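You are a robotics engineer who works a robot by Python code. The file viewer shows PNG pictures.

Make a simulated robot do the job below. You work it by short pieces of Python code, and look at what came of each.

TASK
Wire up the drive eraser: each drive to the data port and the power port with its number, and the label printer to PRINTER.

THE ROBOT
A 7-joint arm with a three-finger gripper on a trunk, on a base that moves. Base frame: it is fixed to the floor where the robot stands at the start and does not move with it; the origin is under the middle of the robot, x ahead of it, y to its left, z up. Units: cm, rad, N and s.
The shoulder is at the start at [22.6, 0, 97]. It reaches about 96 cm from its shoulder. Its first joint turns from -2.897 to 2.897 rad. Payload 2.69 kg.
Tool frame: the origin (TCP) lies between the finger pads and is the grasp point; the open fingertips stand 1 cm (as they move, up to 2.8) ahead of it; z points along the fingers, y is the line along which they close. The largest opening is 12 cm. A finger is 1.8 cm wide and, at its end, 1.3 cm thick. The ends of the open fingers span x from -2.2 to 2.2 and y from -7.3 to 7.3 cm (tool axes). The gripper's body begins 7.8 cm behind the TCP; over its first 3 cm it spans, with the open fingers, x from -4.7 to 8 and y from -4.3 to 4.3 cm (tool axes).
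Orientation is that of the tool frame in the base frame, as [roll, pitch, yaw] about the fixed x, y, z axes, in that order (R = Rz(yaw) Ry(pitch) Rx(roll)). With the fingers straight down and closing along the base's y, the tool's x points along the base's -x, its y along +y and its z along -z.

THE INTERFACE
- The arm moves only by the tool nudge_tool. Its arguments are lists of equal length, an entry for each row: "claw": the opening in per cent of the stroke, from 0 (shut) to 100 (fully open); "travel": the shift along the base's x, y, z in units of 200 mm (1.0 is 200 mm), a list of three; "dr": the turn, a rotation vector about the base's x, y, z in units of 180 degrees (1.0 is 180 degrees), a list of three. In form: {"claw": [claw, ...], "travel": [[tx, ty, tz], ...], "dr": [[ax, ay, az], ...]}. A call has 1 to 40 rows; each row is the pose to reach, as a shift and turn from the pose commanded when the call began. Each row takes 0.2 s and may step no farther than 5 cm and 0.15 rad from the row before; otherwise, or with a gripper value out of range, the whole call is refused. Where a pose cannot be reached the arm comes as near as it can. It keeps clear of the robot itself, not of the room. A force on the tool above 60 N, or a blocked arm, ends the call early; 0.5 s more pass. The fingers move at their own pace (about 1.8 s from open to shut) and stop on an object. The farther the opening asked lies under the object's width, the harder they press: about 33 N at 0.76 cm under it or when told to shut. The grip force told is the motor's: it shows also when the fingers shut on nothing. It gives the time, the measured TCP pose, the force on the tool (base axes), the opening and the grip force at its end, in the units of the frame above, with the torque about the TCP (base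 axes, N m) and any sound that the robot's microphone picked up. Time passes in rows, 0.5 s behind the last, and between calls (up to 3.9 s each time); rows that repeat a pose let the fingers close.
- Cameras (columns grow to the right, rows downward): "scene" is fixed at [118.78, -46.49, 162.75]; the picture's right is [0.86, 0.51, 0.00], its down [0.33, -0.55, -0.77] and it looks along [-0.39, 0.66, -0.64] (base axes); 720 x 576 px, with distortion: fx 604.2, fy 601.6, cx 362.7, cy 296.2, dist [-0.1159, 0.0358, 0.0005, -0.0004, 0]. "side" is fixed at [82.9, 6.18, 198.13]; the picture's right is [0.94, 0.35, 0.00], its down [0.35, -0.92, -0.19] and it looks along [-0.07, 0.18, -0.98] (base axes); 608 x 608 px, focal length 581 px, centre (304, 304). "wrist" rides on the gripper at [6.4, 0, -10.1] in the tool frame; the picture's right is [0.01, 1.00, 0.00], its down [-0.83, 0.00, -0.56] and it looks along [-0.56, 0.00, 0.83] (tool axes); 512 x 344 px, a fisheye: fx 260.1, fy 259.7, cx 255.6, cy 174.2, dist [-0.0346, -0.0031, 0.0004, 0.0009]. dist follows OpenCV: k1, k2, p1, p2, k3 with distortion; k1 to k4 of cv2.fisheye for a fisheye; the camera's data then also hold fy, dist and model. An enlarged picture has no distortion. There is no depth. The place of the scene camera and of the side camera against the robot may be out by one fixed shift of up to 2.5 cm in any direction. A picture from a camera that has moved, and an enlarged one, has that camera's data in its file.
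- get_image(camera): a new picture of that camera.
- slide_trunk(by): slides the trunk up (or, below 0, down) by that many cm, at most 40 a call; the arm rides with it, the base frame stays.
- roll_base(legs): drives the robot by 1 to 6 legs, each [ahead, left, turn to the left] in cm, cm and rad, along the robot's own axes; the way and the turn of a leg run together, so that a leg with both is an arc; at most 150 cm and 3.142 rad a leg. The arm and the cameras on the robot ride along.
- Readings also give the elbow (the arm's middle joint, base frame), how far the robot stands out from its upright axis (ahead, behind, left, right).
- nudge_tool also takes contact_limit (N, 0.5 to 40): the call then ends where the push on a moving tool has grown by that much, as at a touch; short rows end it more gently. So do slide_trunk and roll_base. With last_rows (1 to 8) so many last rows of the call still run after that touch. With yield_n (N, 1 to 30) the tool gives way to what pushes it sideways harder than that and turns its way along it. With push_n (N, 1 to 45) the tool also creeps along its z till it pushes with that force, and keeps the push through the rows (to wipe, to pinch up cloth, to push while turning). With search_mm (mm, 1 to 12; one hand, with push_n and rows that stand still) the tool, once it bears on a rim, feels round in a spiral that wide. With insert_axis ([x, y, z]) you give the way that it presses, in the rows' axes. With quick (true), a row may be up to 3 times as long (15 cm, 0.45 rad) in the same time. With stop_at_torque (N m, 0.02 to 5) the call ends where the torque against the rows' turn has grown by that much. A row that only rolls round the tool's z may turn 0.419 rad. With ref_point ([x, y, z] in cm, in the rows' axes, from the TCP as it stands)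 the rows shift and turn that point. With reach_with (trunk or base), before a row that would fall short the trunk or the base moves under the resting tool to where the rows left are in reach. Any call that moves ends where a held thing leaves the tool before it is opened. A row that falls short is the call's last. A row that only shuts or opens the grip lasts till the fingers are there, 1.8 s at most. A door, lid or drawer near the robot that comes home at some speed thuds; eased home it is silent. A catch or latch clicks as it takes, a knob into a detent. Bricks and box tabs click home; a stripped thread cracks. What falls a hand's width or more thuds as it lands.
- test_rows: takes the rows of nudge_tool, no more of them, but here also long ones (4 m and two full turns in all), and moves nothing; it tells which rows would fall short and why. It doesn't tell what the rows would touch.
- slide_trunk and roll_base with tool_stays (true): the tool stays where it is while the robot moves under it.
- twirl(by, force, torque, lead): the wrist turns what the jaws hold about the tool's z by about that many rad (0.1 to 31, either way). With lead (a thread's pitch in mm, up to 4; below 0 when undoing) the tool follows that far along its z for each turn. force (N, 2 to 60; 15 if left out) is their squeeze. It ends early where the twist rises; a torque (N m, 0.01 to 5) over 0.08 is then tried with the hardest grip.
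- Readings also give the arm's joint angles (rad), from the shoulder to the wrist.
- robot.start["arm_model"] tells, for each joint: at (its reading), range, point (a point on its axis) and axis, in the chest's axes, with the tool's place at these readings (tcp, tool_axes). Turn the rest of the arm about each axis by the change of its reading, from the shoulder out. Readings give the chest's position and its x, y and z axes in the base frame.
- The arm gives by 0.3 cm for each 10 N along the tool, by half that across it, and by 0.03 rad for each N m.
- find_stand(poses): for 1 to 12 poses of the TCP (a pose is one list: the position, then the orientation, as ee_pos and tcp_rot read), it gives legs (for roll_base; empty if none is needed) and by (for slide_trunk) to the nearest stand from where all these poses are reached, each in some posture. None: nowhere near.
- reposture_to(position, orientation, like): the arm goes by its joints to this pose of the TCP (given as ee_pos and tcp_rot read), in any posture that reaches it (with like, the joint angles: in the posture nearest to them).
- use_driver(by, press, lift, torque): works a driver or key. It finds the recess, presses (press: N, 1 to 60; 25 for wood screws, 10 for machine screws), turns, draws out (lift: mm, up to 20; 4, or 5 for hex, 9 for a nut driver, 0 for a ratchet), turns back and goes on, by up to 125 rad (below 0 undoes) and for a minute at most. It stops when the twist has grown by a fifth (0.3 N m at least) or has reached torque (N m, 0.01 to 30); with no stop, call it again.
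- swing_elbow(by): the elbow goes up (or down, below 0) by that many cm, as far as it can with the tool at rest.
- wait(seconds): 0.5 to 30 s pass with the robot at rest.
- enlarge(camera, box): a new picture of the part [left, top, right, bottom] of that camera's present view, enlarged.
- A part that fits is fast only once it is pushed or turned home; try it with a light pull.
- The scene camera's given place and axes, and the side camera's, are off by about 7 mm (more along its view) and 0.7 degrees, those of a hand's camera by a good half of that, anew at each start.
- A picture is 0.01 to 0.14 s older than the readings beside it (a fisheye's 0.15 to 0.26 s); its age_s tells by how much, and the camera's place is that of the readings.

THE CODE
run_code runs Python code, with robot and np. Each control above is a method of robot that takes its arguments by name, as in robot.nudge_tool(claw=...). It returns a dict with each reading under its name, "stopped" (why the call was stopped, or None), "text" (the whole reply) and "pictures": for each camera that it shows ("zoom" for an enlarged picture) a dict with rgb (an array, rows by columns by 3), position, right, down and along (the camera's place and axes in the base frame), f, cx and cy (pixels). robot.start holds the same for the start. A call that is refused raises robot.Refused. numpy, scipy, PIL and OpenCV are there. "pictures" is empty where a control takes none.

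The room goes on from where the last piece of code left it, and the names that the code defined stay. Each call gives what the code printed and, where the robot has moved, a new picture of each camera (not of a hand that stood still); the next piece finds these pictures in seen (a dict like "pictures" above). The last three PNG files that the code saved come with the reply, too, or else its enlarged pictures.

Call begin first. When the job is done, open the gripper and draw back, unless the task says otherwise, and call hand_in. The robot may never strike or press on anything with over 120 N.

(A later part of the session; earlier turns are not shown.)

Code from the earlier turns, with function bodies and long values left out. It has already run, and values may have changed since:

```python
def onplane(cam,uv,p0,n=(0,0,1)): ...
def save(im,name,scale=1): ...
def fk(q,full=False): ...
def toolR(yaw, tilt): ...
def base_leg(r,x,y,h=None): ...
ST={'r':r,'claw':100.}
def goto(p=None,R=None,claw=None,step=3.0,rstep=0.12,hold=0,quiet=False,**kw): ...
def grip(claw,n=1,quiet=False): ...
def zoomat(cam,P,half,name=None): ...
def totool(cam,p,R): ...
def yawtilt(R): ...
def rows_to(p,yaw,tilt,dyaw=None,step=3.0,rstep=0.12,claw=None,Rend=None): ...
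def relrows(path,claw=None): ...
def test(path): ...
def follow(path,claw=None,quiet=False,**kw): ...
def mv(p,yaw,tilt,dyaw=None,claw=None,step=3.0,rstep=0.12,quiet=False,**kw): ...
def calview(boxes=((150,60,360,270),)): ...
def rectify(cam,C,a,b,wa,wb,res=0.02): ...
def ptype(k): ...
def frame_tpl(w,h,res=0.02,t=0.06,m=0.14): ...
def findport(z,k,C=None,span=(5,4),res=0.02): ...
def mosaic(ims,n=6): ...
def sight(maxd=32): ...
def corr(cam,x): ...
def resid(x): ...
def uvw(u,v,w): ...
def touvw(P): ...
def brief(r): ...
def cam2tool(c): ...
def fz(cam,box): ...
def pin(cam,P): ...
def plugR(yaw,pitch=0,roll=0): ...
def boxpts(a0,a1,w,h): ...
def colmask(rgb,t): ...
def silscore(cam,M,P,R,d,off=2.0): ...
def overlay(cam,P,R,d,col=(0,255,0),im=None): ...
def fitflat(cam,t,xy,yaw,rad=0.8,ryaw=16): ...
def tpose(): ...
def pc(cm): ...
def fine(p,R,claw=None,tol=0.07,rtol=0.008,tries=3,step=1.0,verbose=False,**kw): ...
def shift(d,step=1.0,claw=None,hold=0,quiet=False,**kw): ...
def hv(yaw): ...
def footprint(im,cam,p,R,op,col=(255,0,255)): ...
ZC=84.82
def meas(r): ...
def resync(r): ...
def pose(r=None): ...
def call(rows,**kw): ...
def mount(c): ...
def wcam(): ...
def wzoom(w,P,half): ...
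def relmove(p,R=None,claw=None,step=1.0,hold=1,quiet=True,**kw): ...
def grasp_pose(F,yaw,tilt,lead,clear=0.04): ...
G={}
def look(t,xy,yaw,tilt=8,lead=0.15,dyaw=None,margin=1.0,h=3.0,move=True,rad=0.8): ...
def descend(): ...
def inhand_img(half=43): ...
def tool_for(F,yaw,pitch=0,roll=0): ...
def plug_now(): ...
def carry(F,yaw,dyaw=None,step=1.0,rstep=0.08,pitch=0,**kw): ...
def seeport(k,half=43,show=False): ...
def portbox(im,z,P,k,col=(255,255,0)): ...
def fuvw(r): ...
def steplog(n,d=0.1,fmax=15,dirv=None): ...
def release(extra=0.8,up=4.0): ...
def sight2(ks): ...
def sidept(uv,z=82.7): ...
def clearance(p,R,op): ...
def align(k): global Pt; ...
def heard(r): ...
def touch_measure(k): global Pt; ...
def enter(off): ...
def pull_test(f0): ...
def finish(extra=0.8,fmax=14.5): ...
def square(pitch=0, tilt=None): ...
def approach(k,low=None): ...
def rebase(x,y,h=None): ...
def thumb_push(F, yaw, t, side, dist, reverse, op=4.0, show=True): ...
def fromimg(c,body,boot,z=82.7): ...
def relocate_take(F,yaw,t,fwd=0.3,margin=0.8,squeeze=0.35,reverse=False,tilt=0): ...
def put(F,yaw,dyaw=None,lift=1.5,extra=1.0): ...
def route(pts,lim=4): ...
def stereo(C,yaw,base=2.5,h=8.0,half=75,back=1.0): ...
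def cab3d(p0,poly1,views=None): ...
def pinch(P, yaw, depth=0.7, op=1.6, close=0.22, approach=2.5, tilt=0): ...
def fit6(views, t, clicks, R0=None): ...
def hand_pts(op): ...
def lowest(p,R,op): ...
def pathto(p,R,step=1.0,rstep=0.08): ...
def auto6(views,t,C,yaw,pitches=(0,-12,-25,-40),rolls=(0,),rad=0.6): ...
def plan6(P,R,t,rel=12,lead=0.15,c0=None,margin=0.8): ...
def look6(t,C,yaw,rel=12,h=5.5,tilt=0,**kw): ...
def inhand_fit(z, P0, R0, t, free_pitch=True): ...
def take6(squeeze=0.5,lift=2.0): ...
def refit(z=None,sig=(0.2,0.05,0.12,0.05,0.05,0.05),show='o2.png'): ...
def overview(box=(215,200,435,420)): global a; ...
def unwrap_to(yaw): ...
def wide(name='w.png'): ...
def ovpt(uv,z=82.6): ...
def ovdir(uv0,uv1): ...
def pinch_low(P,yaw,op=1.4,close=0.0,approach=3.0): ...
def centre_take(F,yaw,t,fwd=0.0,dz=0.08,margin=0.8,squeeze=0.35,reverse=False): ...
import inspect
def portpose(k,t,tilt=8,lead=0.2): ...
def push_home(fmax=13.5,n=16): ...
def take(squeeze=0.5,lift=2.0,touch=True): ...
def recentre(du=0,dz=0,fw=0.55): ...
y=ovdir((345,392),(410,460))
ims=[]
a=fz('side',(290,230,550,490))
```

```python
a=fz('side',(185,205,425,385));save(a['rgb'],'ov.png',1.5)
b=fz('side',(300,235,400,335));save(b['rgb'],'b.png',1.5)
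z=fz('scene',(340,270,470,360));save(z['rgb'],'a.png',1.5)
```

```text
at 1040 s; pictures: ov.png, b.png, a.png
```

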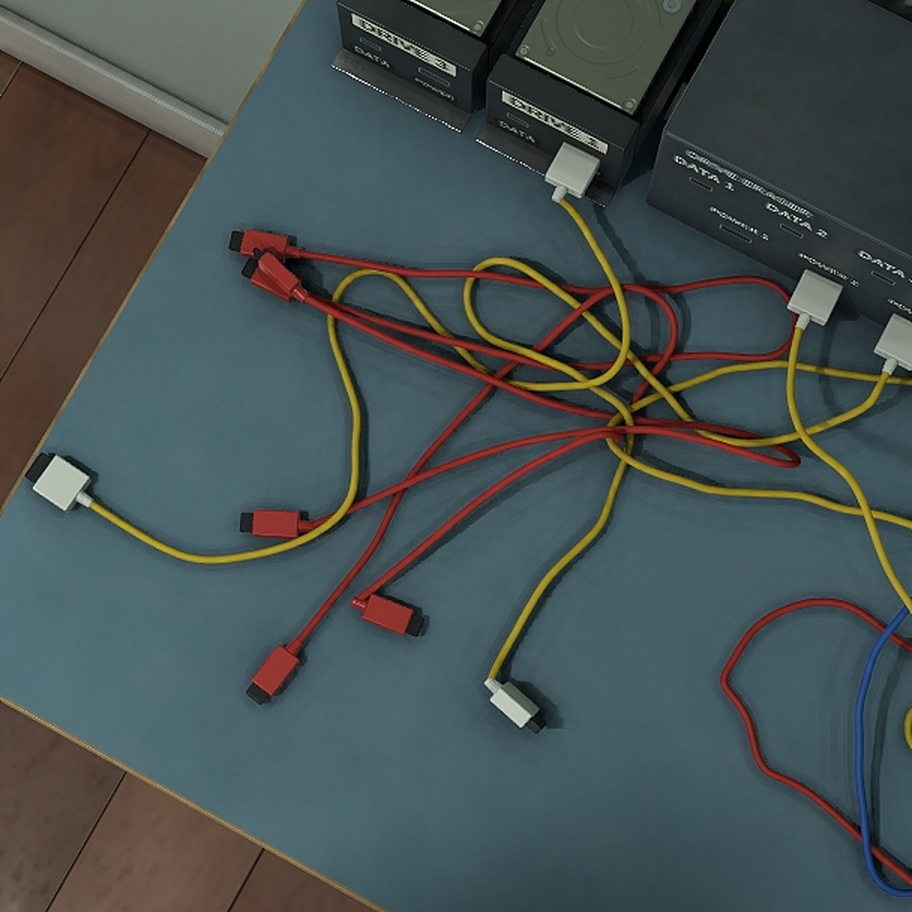

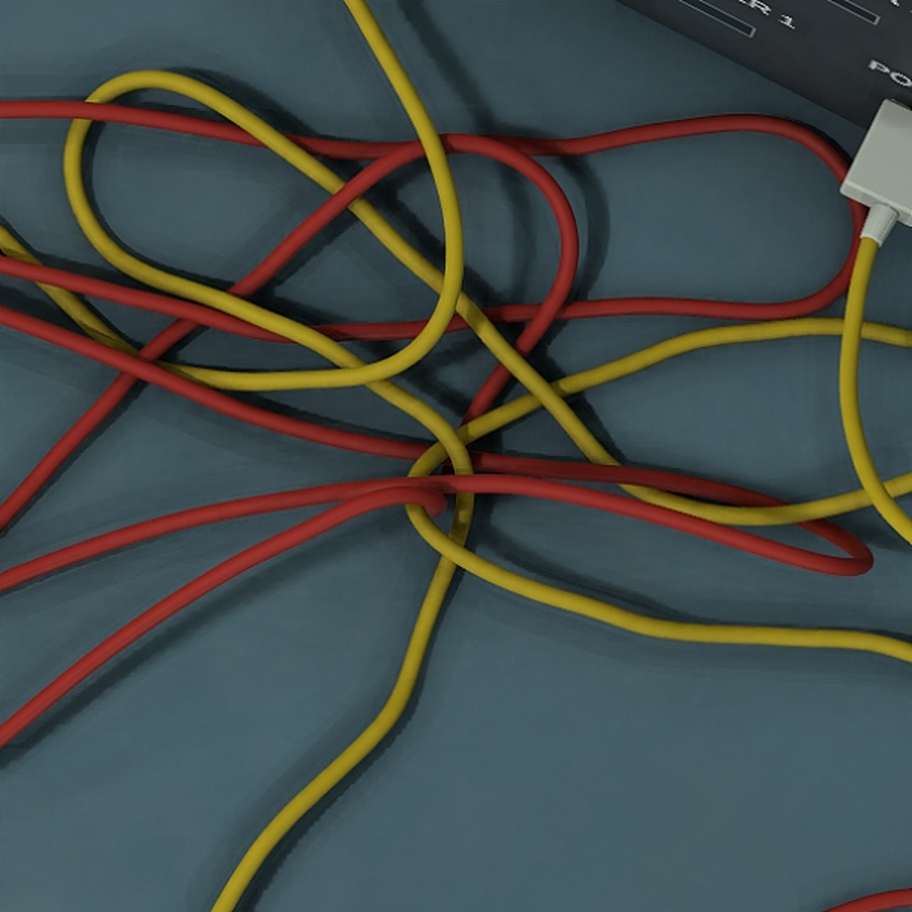

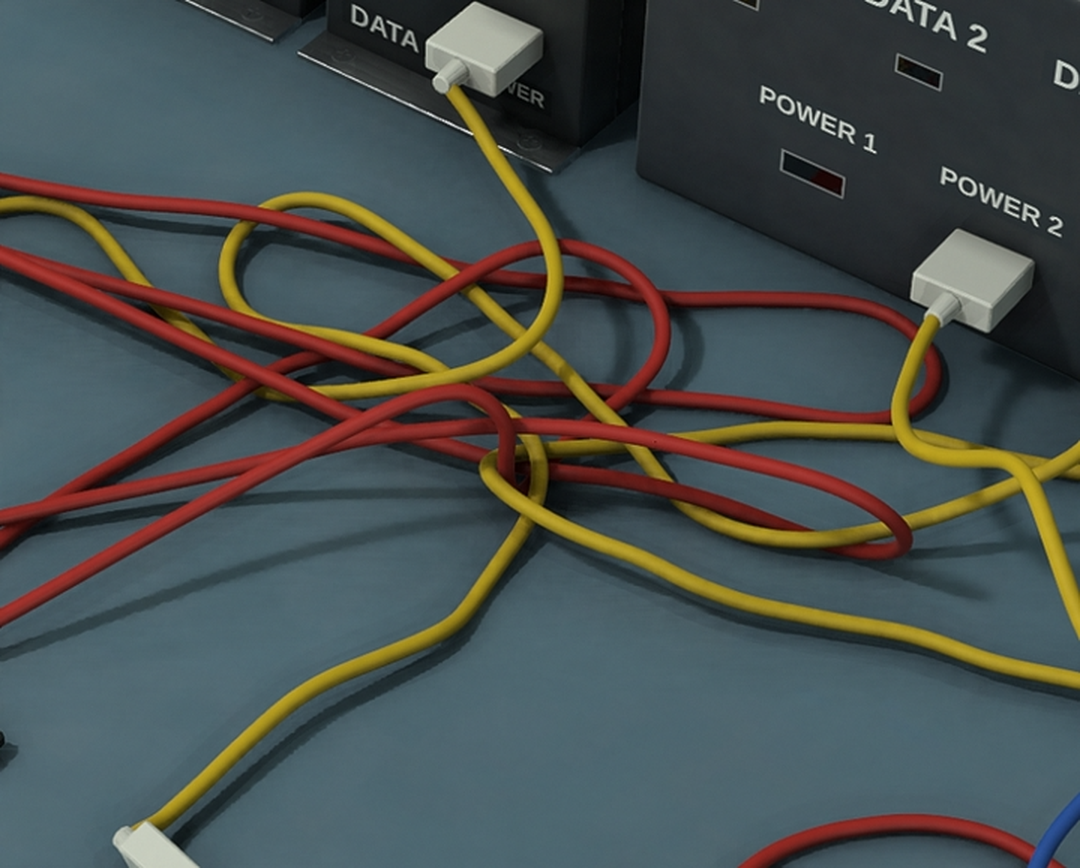

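```python
def aim(P,y,h=5.0,op=1.4,half=80):
    p,R=pose()
    if np.hypot(*(p[:2]-P[:2]))>8:mv([P[0],P[1],max(p[2],97)],y,0,dyaw=unwrap_to(y),claw=pc(3),quiet=True)
    r=mv([P[0],P[1],ZC+h],y,0,claw=pc(3),dyaw=unwrap_to(y),quiet=True);grip(pc(3),3,True)
    w=wcam();z=wzoom(w,P,half);im=z['rgb'].copy();footprint(im,z,np.r_[P[:2],ZC],toolR(np.radians(y),0),op);save(im,'o.png');G['z']=z
    print(np.round(ST['r']['joint angles'],2),pose()[0])
P=ovpt((525,620),82.8);y=ovdir((545,585),(500,670));print(P,y)
mv([105,16,100],-20,0,quiet=True)
aim(P,y)
```

```text
[80.853 22.375 82.8  ] -97.59685046859825
[ 0.52  1.86 -1.46  2.13 -1.26  1.51  1.05] [80.916 22.435 89.83 ]
at 1047 s; pictures: scene, wrist, side, o.png
```

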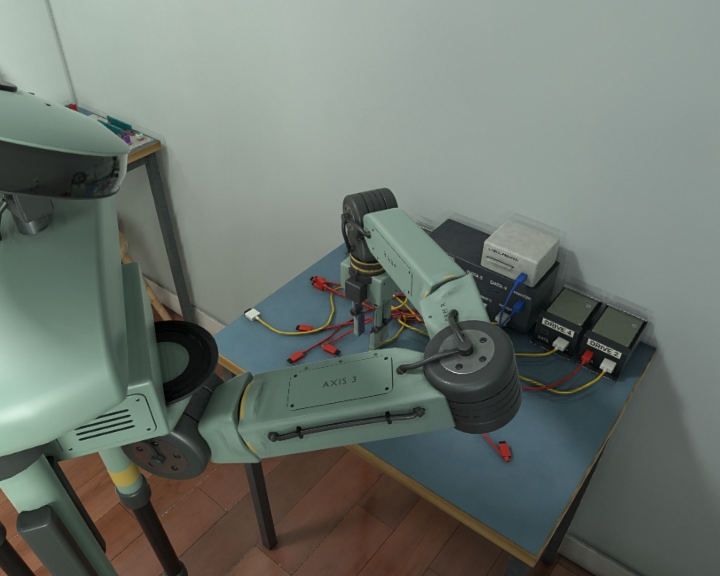

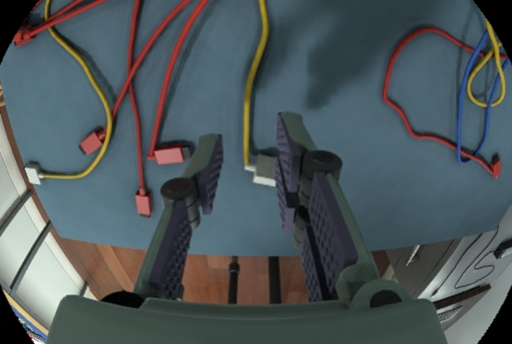

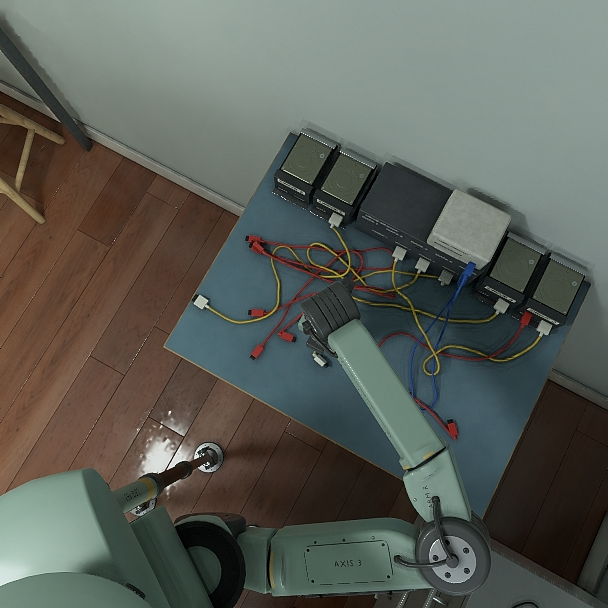

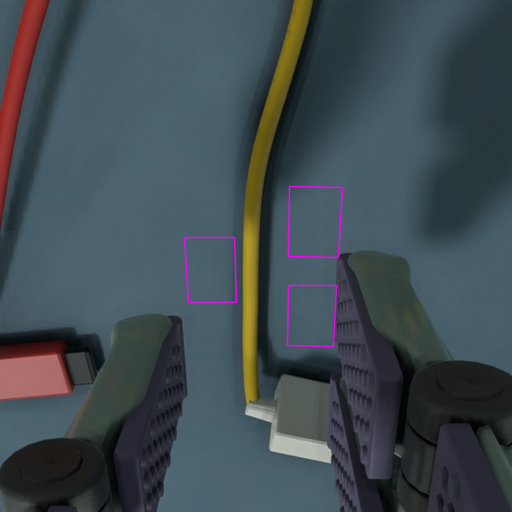

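```python
P=onplane(G['z'],(251,260),82.8);print(P)
ok=pinch_low(P,y)
shift([0,0,0.8],step=0.3,quiet=True)
def pull(p,yaw,step=2.0,fmax=1.6,tilt=0):
    p0,_=pose();p=np.array(p,float);n=int(np.ceil(np.linalg.norm(p-p0)/step));y0=np.degrees(yawtilt(pose()[1])[0]);dy=(yaw-y0+180)%360-180
    for i in range(1,n+1):
        r=mv(p0+(p-p0)*i/n,y0+dy*i/n,tilt,step=0.5,quiet=True,contact_limit=3)
        r2=grip(ST['claw'],3,True);f=np.array(r2['force']);print('  ',np.round(pose()[0],1),f)
        if np.linalg.norm(f)>fmax:print('  force limit');return False
    return True
ok=pull(pose()[0]+np.array([2.0,-5.8,0.3]),-85)
a=fz('side',(230,215,440,425));save(a['rgb'],'ov.png',1.5)
wide()
```

```text
[80.679 22.989 82.8  ]
t 1052.7 p [80.86 22.91 84.85] yaw -97.8 tilt -0.1 F [0.5, -0.2, 0.8] M [-0.04, 0.0, 0.01] w 1.42 0.1 q [ 0.49  1.81 -1.57  2.14 -1.37  1.44  1.08] STOP: stopped in row 11: the force on the tool changed by as much as was asked; the commanded pose now lies on the row's line, as far along as the tool got
t 1056.1 p [80.68 22.97 84.82] yaw -97.3 tilt 0.0 F [-0.16, 0.0, -0.12] M [0.01, 0.02, 0.03] w 0.27 32.7 q [ 0.49  1.81 -1.57  2.14 -1.37  1.44  1.07] 
   [81.2 21.5 85.6] [ 0.3  0.  -1. ]
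   [81.7 20.1 85.7] [-0.4  1.   1.3]
  force limit
at 1061 s; pictures: scene, wrist, side, ov.png, w.png
```

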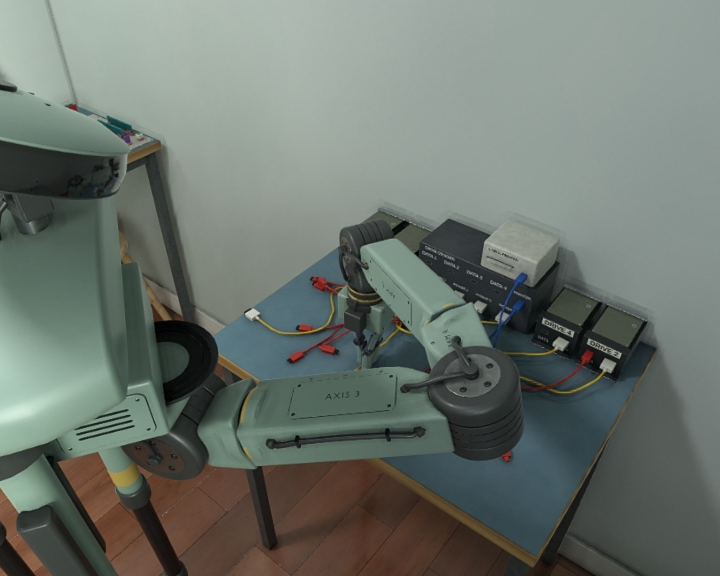

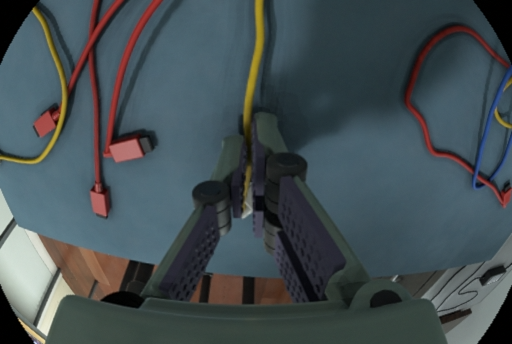

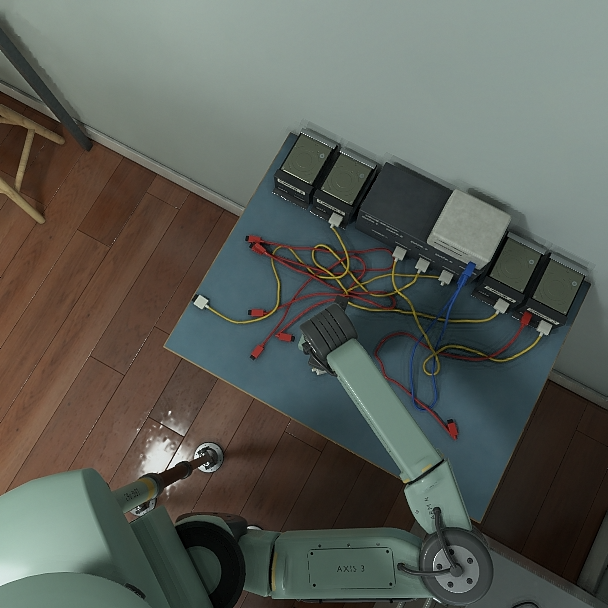

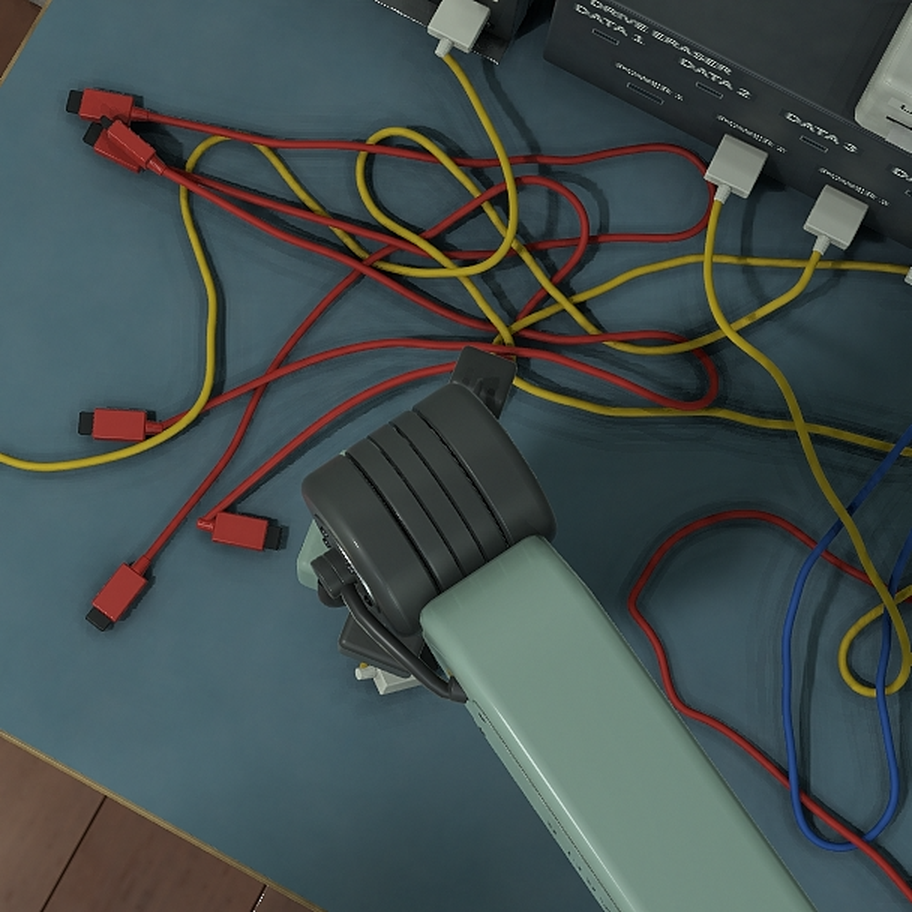

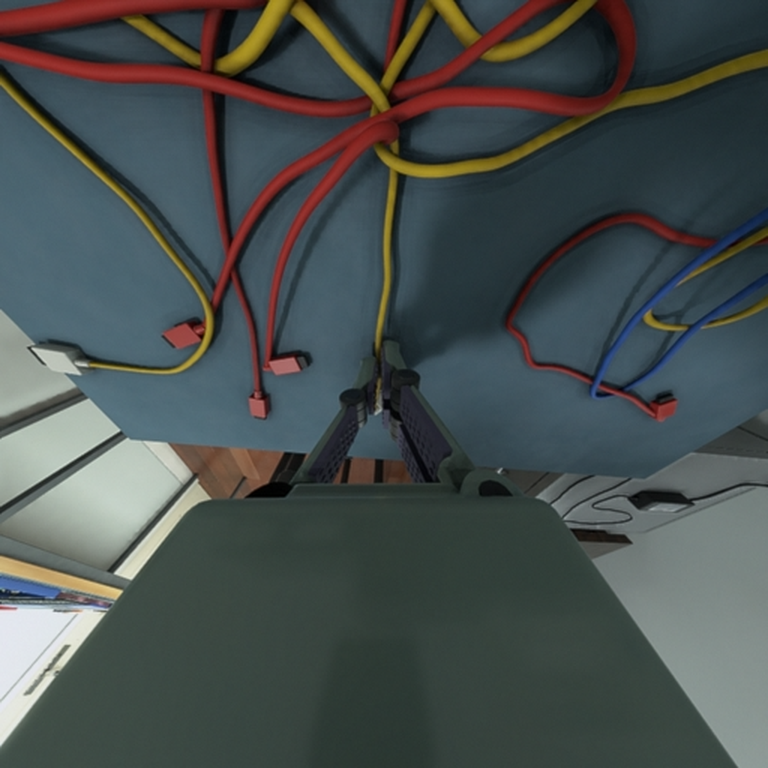

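```python
r2=grip(ST['claw'],6,True);print([k for k in r2.keys()]);print(r2['text'][:400]);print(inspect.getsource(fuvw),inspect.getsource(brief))
```

```text
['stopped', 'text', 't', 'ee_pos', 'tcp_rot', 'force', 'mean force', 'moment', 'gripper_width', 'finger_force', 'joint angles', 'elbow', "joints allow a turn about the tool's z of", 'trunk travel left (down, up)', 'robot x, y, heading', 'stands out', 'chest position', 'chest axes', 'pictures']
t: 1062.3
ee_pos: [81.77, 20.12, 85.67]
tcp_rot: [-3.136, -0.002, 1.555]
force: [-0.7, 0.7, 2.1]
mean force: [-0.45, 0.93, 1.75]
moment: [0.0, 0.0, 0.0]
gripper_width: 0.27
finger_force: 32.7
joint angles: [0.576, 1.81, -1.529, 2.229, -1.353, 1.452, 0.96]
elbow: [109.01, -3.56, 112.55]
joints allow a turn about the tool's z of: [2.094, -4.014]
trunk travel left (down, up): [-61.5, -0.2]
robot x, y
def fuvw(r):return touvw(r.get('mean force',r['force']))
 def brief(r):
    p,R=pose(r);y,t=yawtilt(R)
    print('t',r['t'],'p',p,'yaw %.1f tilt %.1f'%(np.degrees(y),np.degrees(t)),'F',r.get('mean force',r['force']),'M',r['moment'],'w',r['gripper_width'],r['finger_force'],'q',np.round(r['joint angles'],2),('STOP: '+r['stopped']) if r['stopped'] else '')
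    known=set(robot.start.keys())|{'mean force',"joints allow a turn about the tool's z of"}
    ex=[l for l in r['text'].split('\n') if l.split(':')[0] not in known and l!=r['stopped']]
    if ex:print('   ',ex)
at 1062 s; pictures: scene, wrist, side
```

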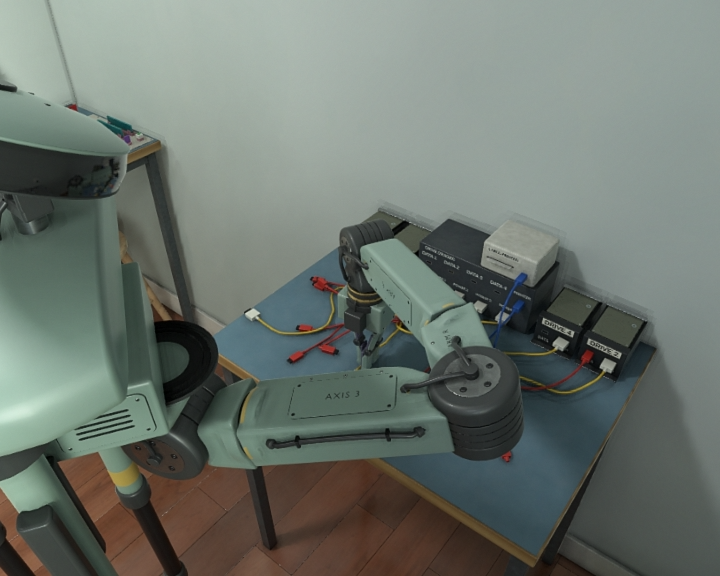

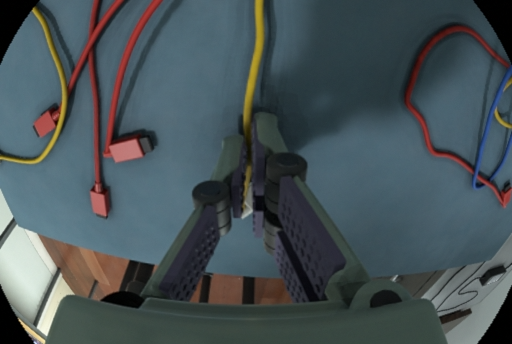

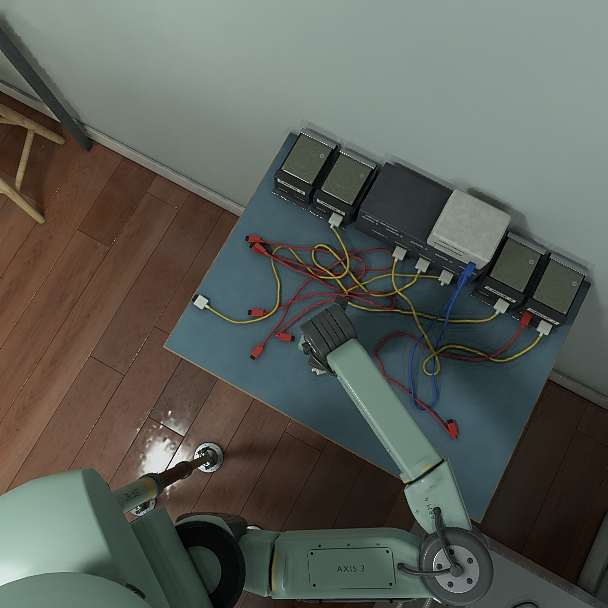

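```python
def pull(p,yaw,step=2.0,fmax=1.3,tilt=0):
    p0,_=pose();p=np.array(p,float);n=int(np.ceil(np.linalg.norm(p-p0)/step));y0=np.degrees(yawtilt(pose()[1])[0]);dy=(yaw-y0+180)%360-180
    for i in range(1,n+1):
        r=mv(p0+(p-p0)*i/n,y0+dy*i/n,tilt,step=0.5,quiet=True,contact_limit=3)
        r2=grip(ST['claw'],4,True);f=np.array(r2['mean force']);print('  ',np.round(pose()[0],1),f)
        if np.linalg.norm(f)>fmax:print('  force limit');return False
    return True
ok=pull(pose()[0]+np.array([0,0,2.0]),-88)
if ok:ok=pull(pose()[0]+np.array([2.2,-5.5,0.3]),-75)
a=fz('side',(230,215,440,425));save(a['rgb'],'ov.png',1.5)
wide()
```

```text
[81.7 20.1 87.7] [-0.07  0.55 -0.01]
   [82.5 18.2 87.8] [ 0.28  0.83 -0.46]
   [83.1 16.5 87.8] [ 0.19  0.57 -0.35]
   [83.9 14.5 88. ] [-0.06  0.74 -0.12]
at 1072 s; pictures: scene, wrist, side, ov.png, w.png
```

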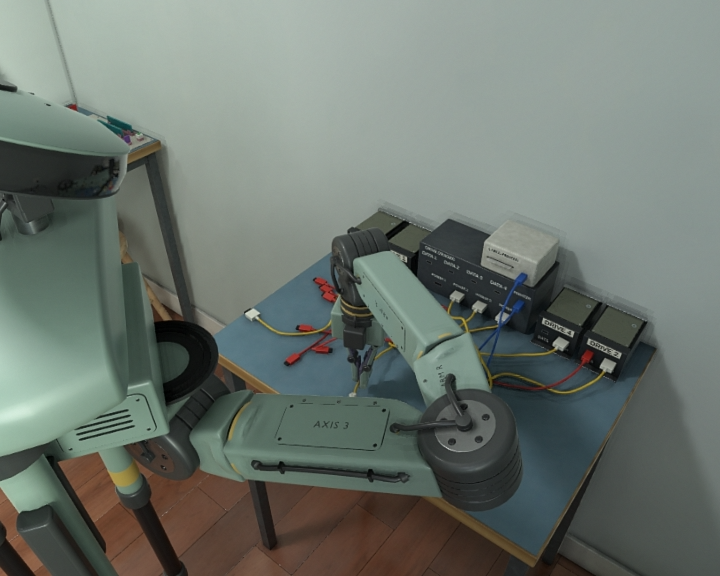

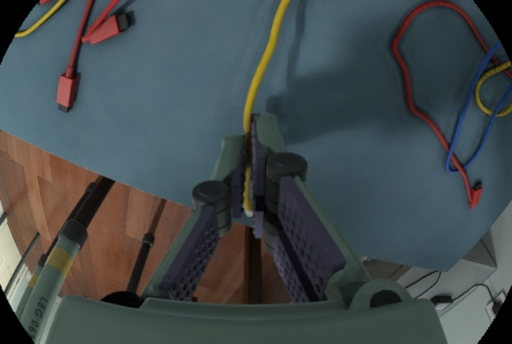

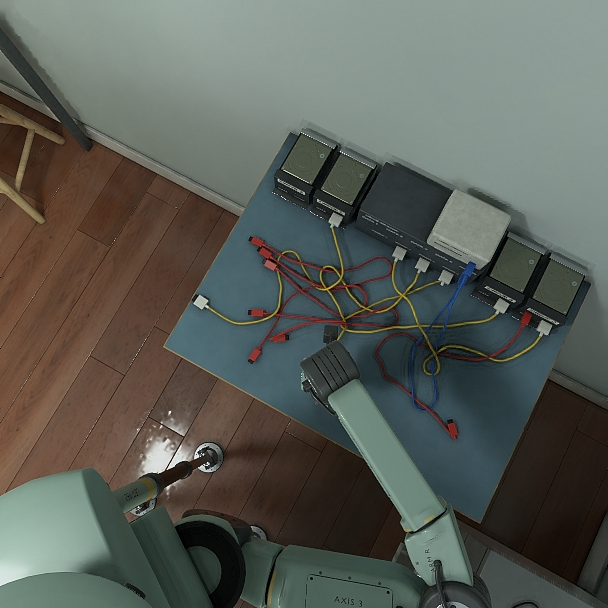

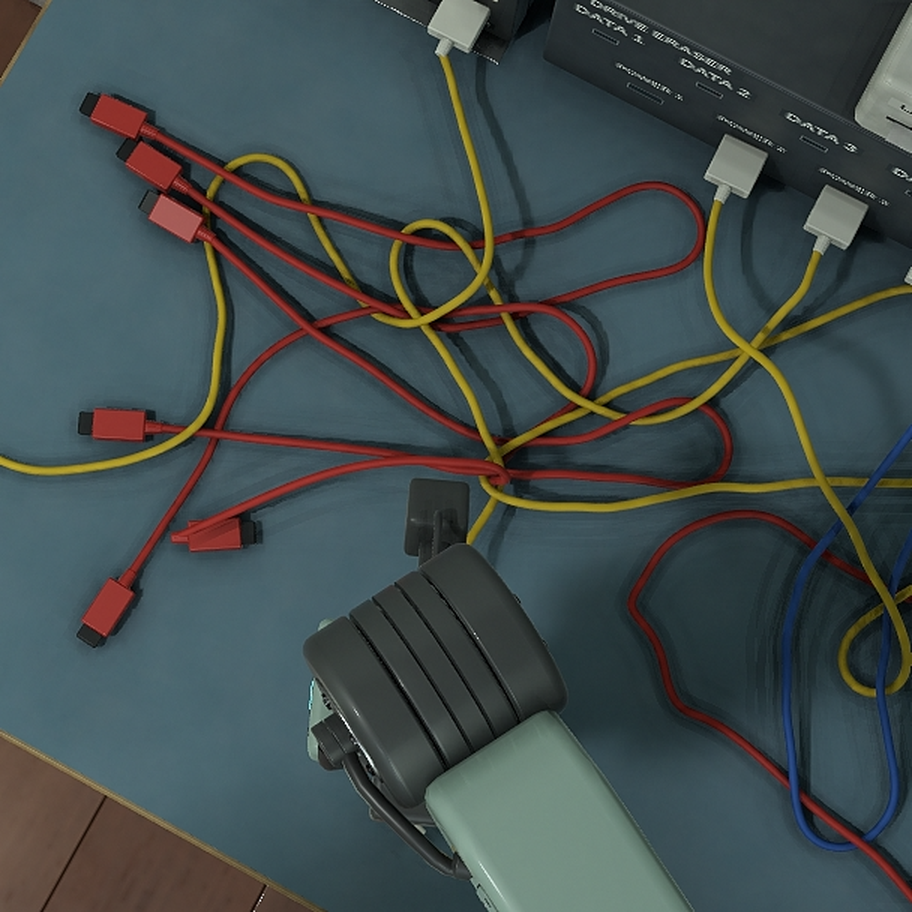

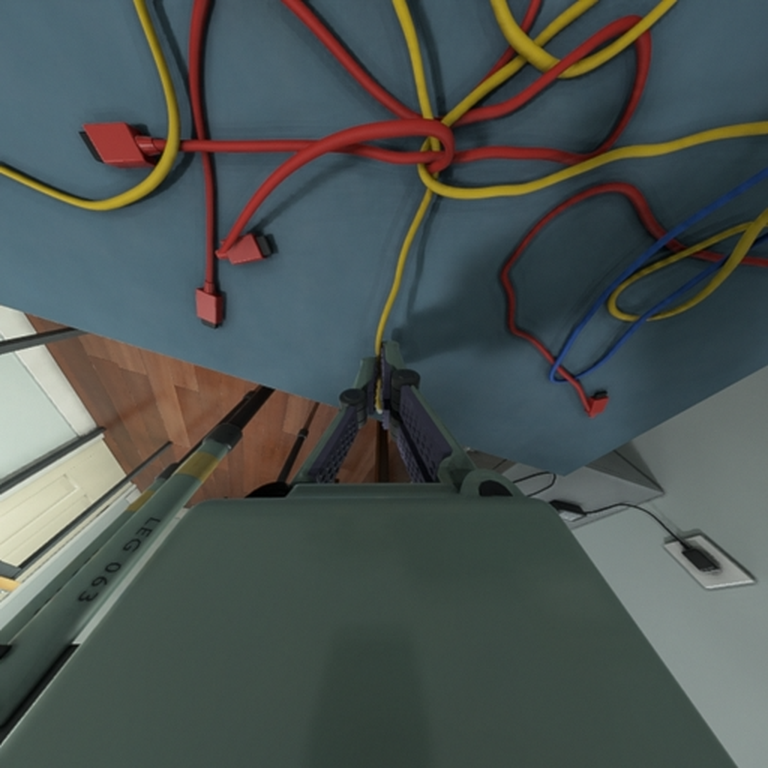

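```python
p,R=pose()
r=mv(p+[-0.4,1.0,-1.0],-75,0,step=0.4,contact_limit=2.5)
r=mv(p+[-1.0,3.4,-2.5],-78,0,step=0.4,contact_limit=2.5)
save(inhand_img(70)['rgb'],'p.png')
grip(pc(1.5),3,True);shift([0,0,5],step=0.7,quiet=True)
K=np.array([83,27.5,83])
ims=[]
for d,yw in (((0,-4.5),-80),((3,2),-80),((-3.5,0),-80)):
    mv([K[0]+d[0],K[1]+d[1]-2,92.5],yw,0,claw=90,quiet=True);grip(90,3,True)
    w=wcam();ims.append(wzoom(w,K,45)['rgb'])
save(np.hstack(ims),'s.png')
```

```text
t 1073.2 p [83.58 15.59 87.03] yaw -75.4 tilt -0.3 F [-0.7, 0.4, 0.4] M [0.02, -0.03, -0.02] w 0.27 33.0 q [ 0.73  1.8  -1.44  2.36 -1.32  1.49  0.68] 
t 1075.3 p [83.01 17.82 85.55] yaw -77.7 tilt -0.0 F [0.1, -0.1, -0.7] M [-0.02, -0.04, 0.01] w 0.27 33.3 q [ 0.65  1.79 -1.51  2.29 -1.36  1.47  0.72]
at 1084 s; pictures: scene, wrist, side, p.png, s.png
```

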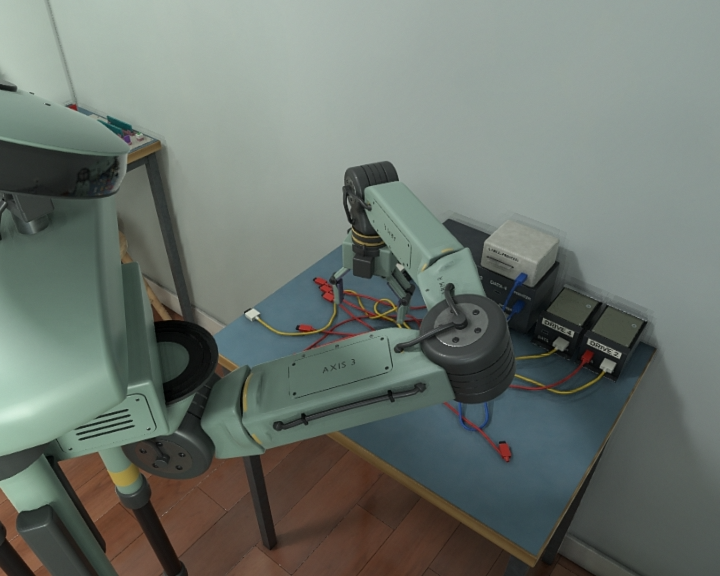

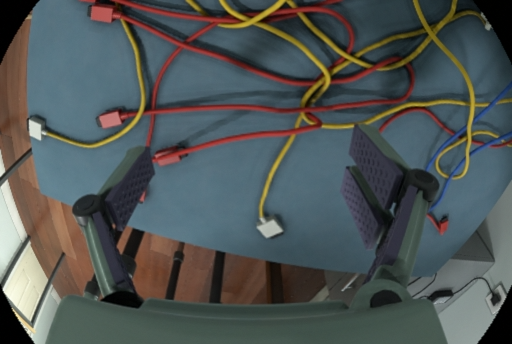

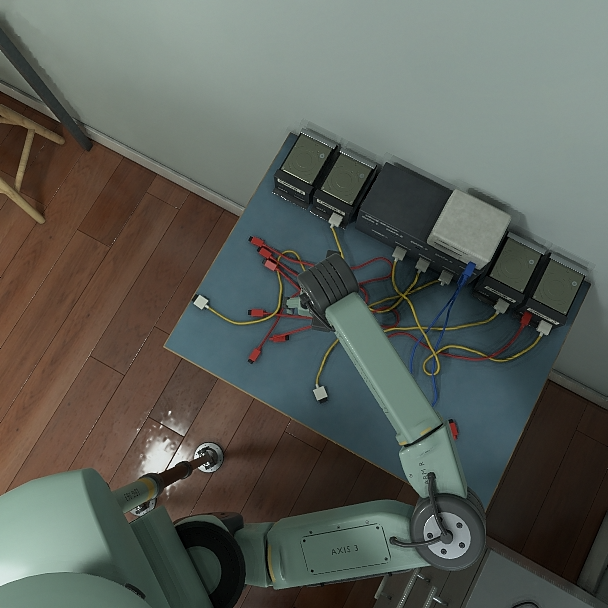

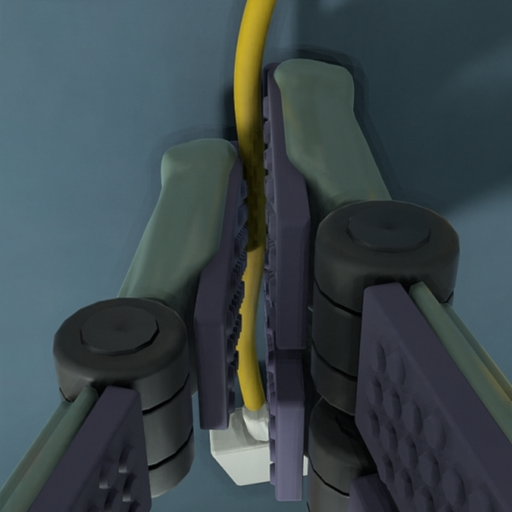

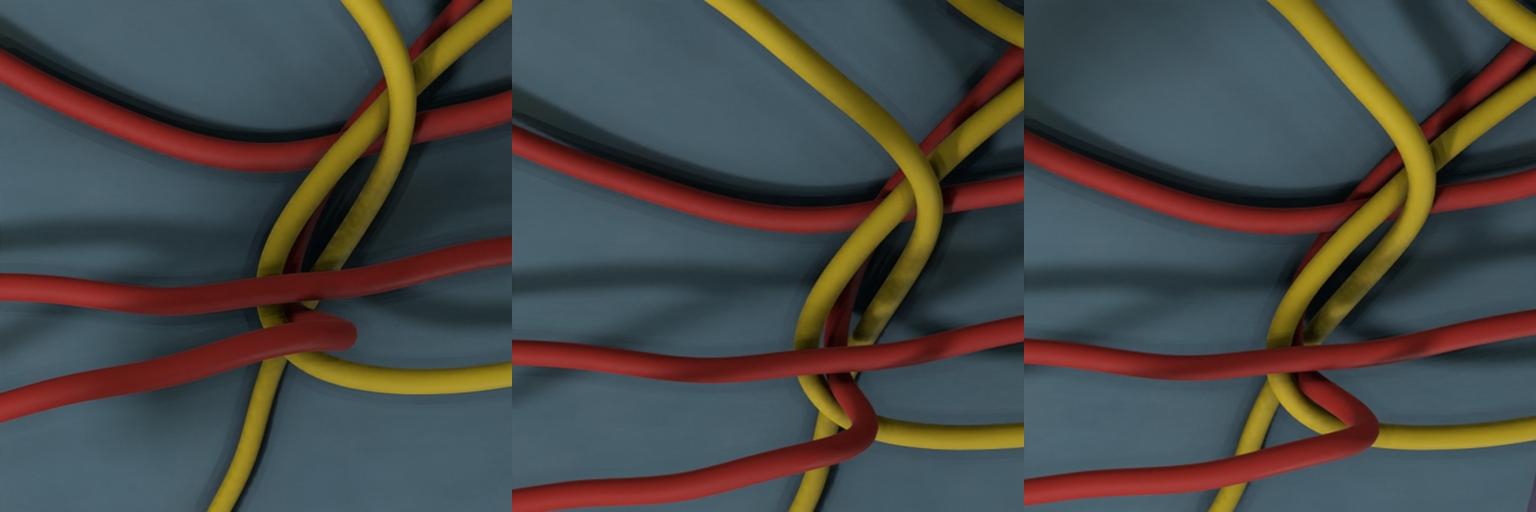

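```python
def park():
    p,R=pose()
    if p[2]<97:mv([p[0],min(p[1],36),98],np.degrees(yawtilt(R)[0]),0,quiet=True)
    mv([108,18,101],0,0,claw=40,quiet=True,dyaw=unwrap_to(0))
def over(box=(185,205,445,465)):
    global a
    park();a=fz('side',box);save(a['rgb'],'ov.png',1.5)
over()
```

```text
at 1088 s; pictures: scene, wrist, side, ov.png
```

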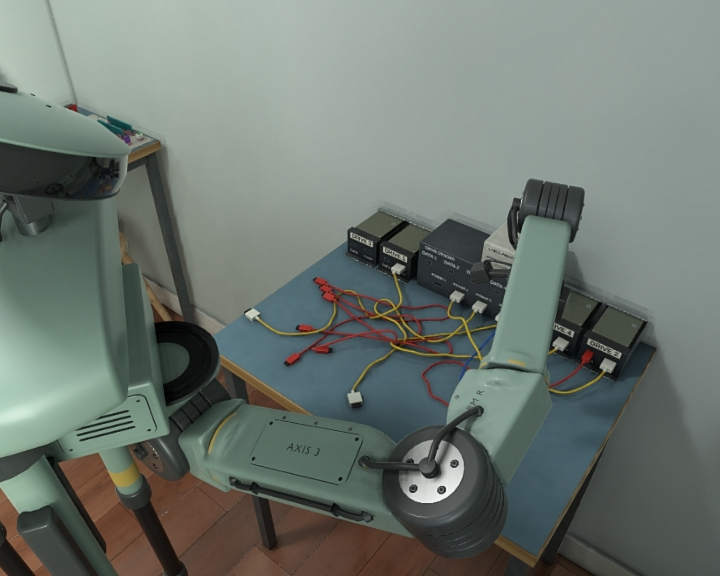

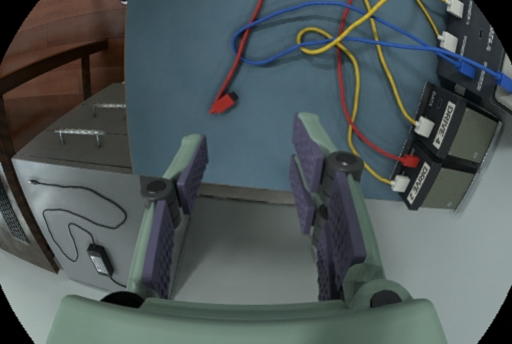

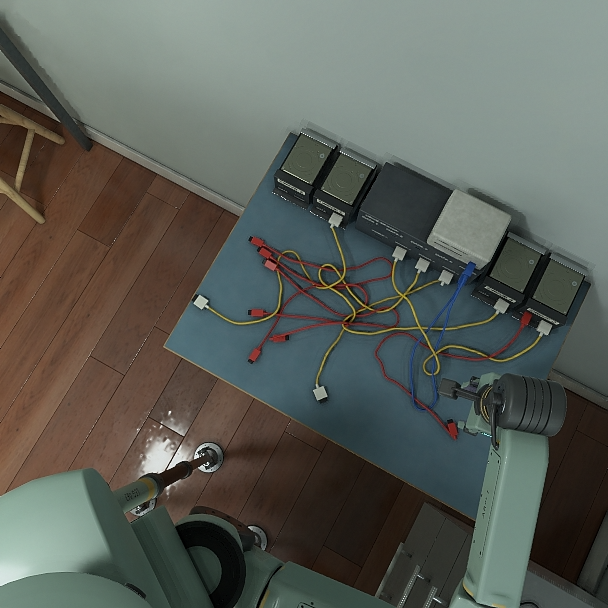

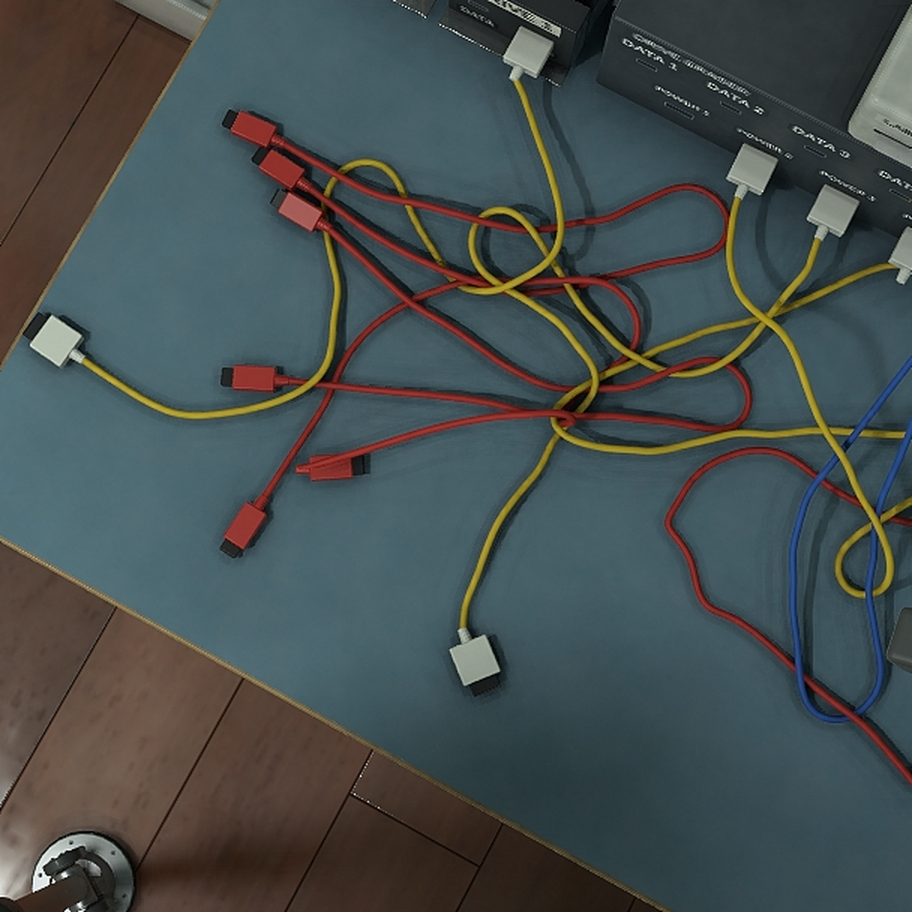

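```python
C=ovpt((375,442),83.3);y=ovdir((340,453),(420,424));print(C,y)
mv([85,20,99],y,0,dyaw=unwrap_to(y),quiet=True)
vs=stereo(C,y,base=2.5,h=8,half=75,back=0.5)
```

```text
[74.614 21.482 83.3  ] 40.62511191696787
at 1093 s; pictures: scene, wrist, side, s.png
```

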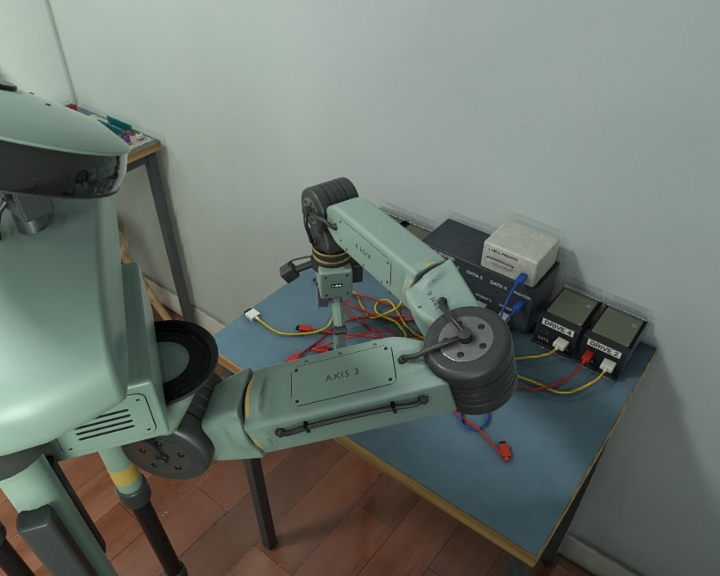

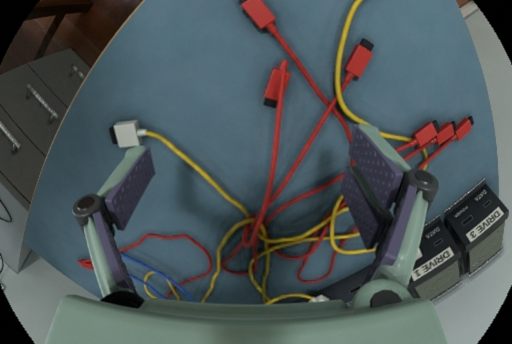

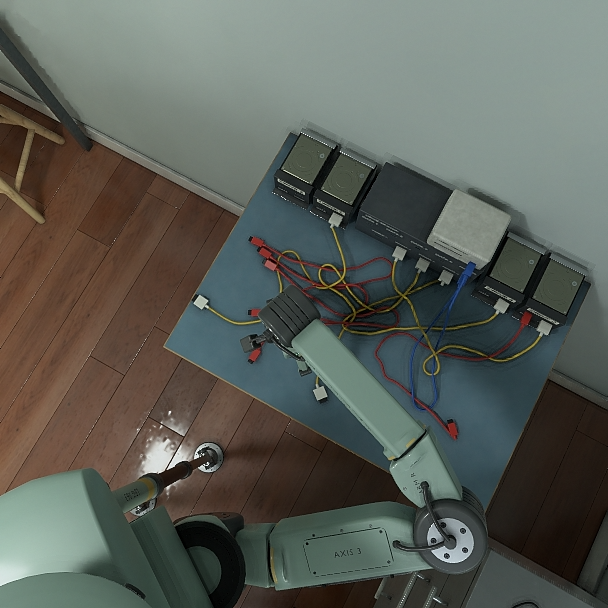

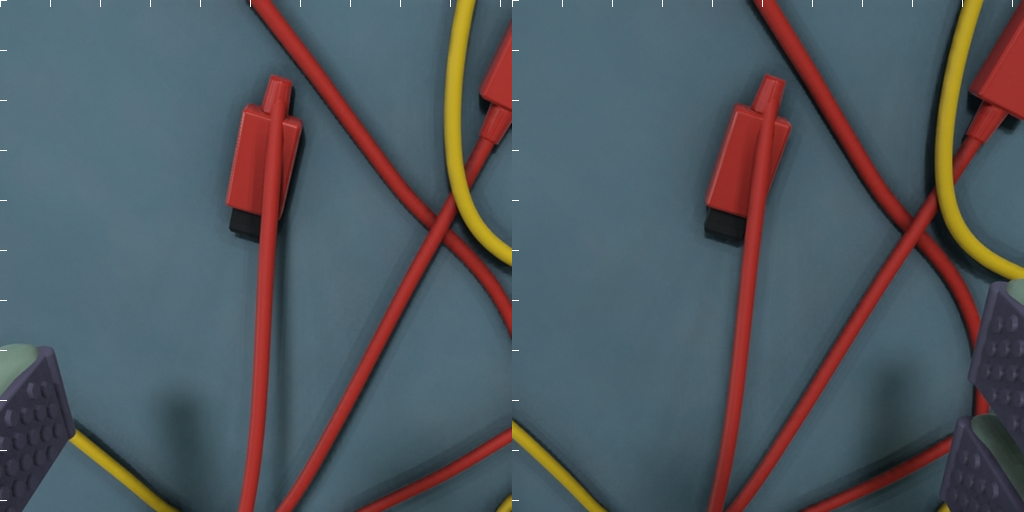

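```python
poly=[(254,140),(246,210),(236,290),(224,390),(208,505)]
P1=cab3d((266,270),poly);P2=cab3d((260,390),poly);print(P1,P2)
P=P1*0.7+P2*0.3;y=np.degrees(np.arctan2(*(P2-P1)[1::-1]));print(P,y)
ok=pinch(P,y,depth=0.8,op=1.5,close=0.0)
```

```text
[74.249 20.888 83.968] [76.625 22.56  84.827]
[74.962 21.389 84.225] 35.141363122208986
t 1097.3 p [74.9  21.45 86.44] yaw 34.9 tilt 0.1 F [0.9, -0.2, 0.1] M [0.0, 0.0, 0.04] w 1.45 0.0 q [ 0.38  1.8  -1.51  2.19 -1.35  1.48 -1.07] 
t 1098.9 p [74.9  21.44 86.44] yaw 34.9 tilt 0.1 F [0.01, -0.02, -0.06] M [-0.02, -0.02, 0.01] w 0.27 33.0 q [ 0.38  1.8  -1.51  2.19 -1.35  1.48 -1.07]
at 1099 s; pictures: scene, wrist, side, p.png
```

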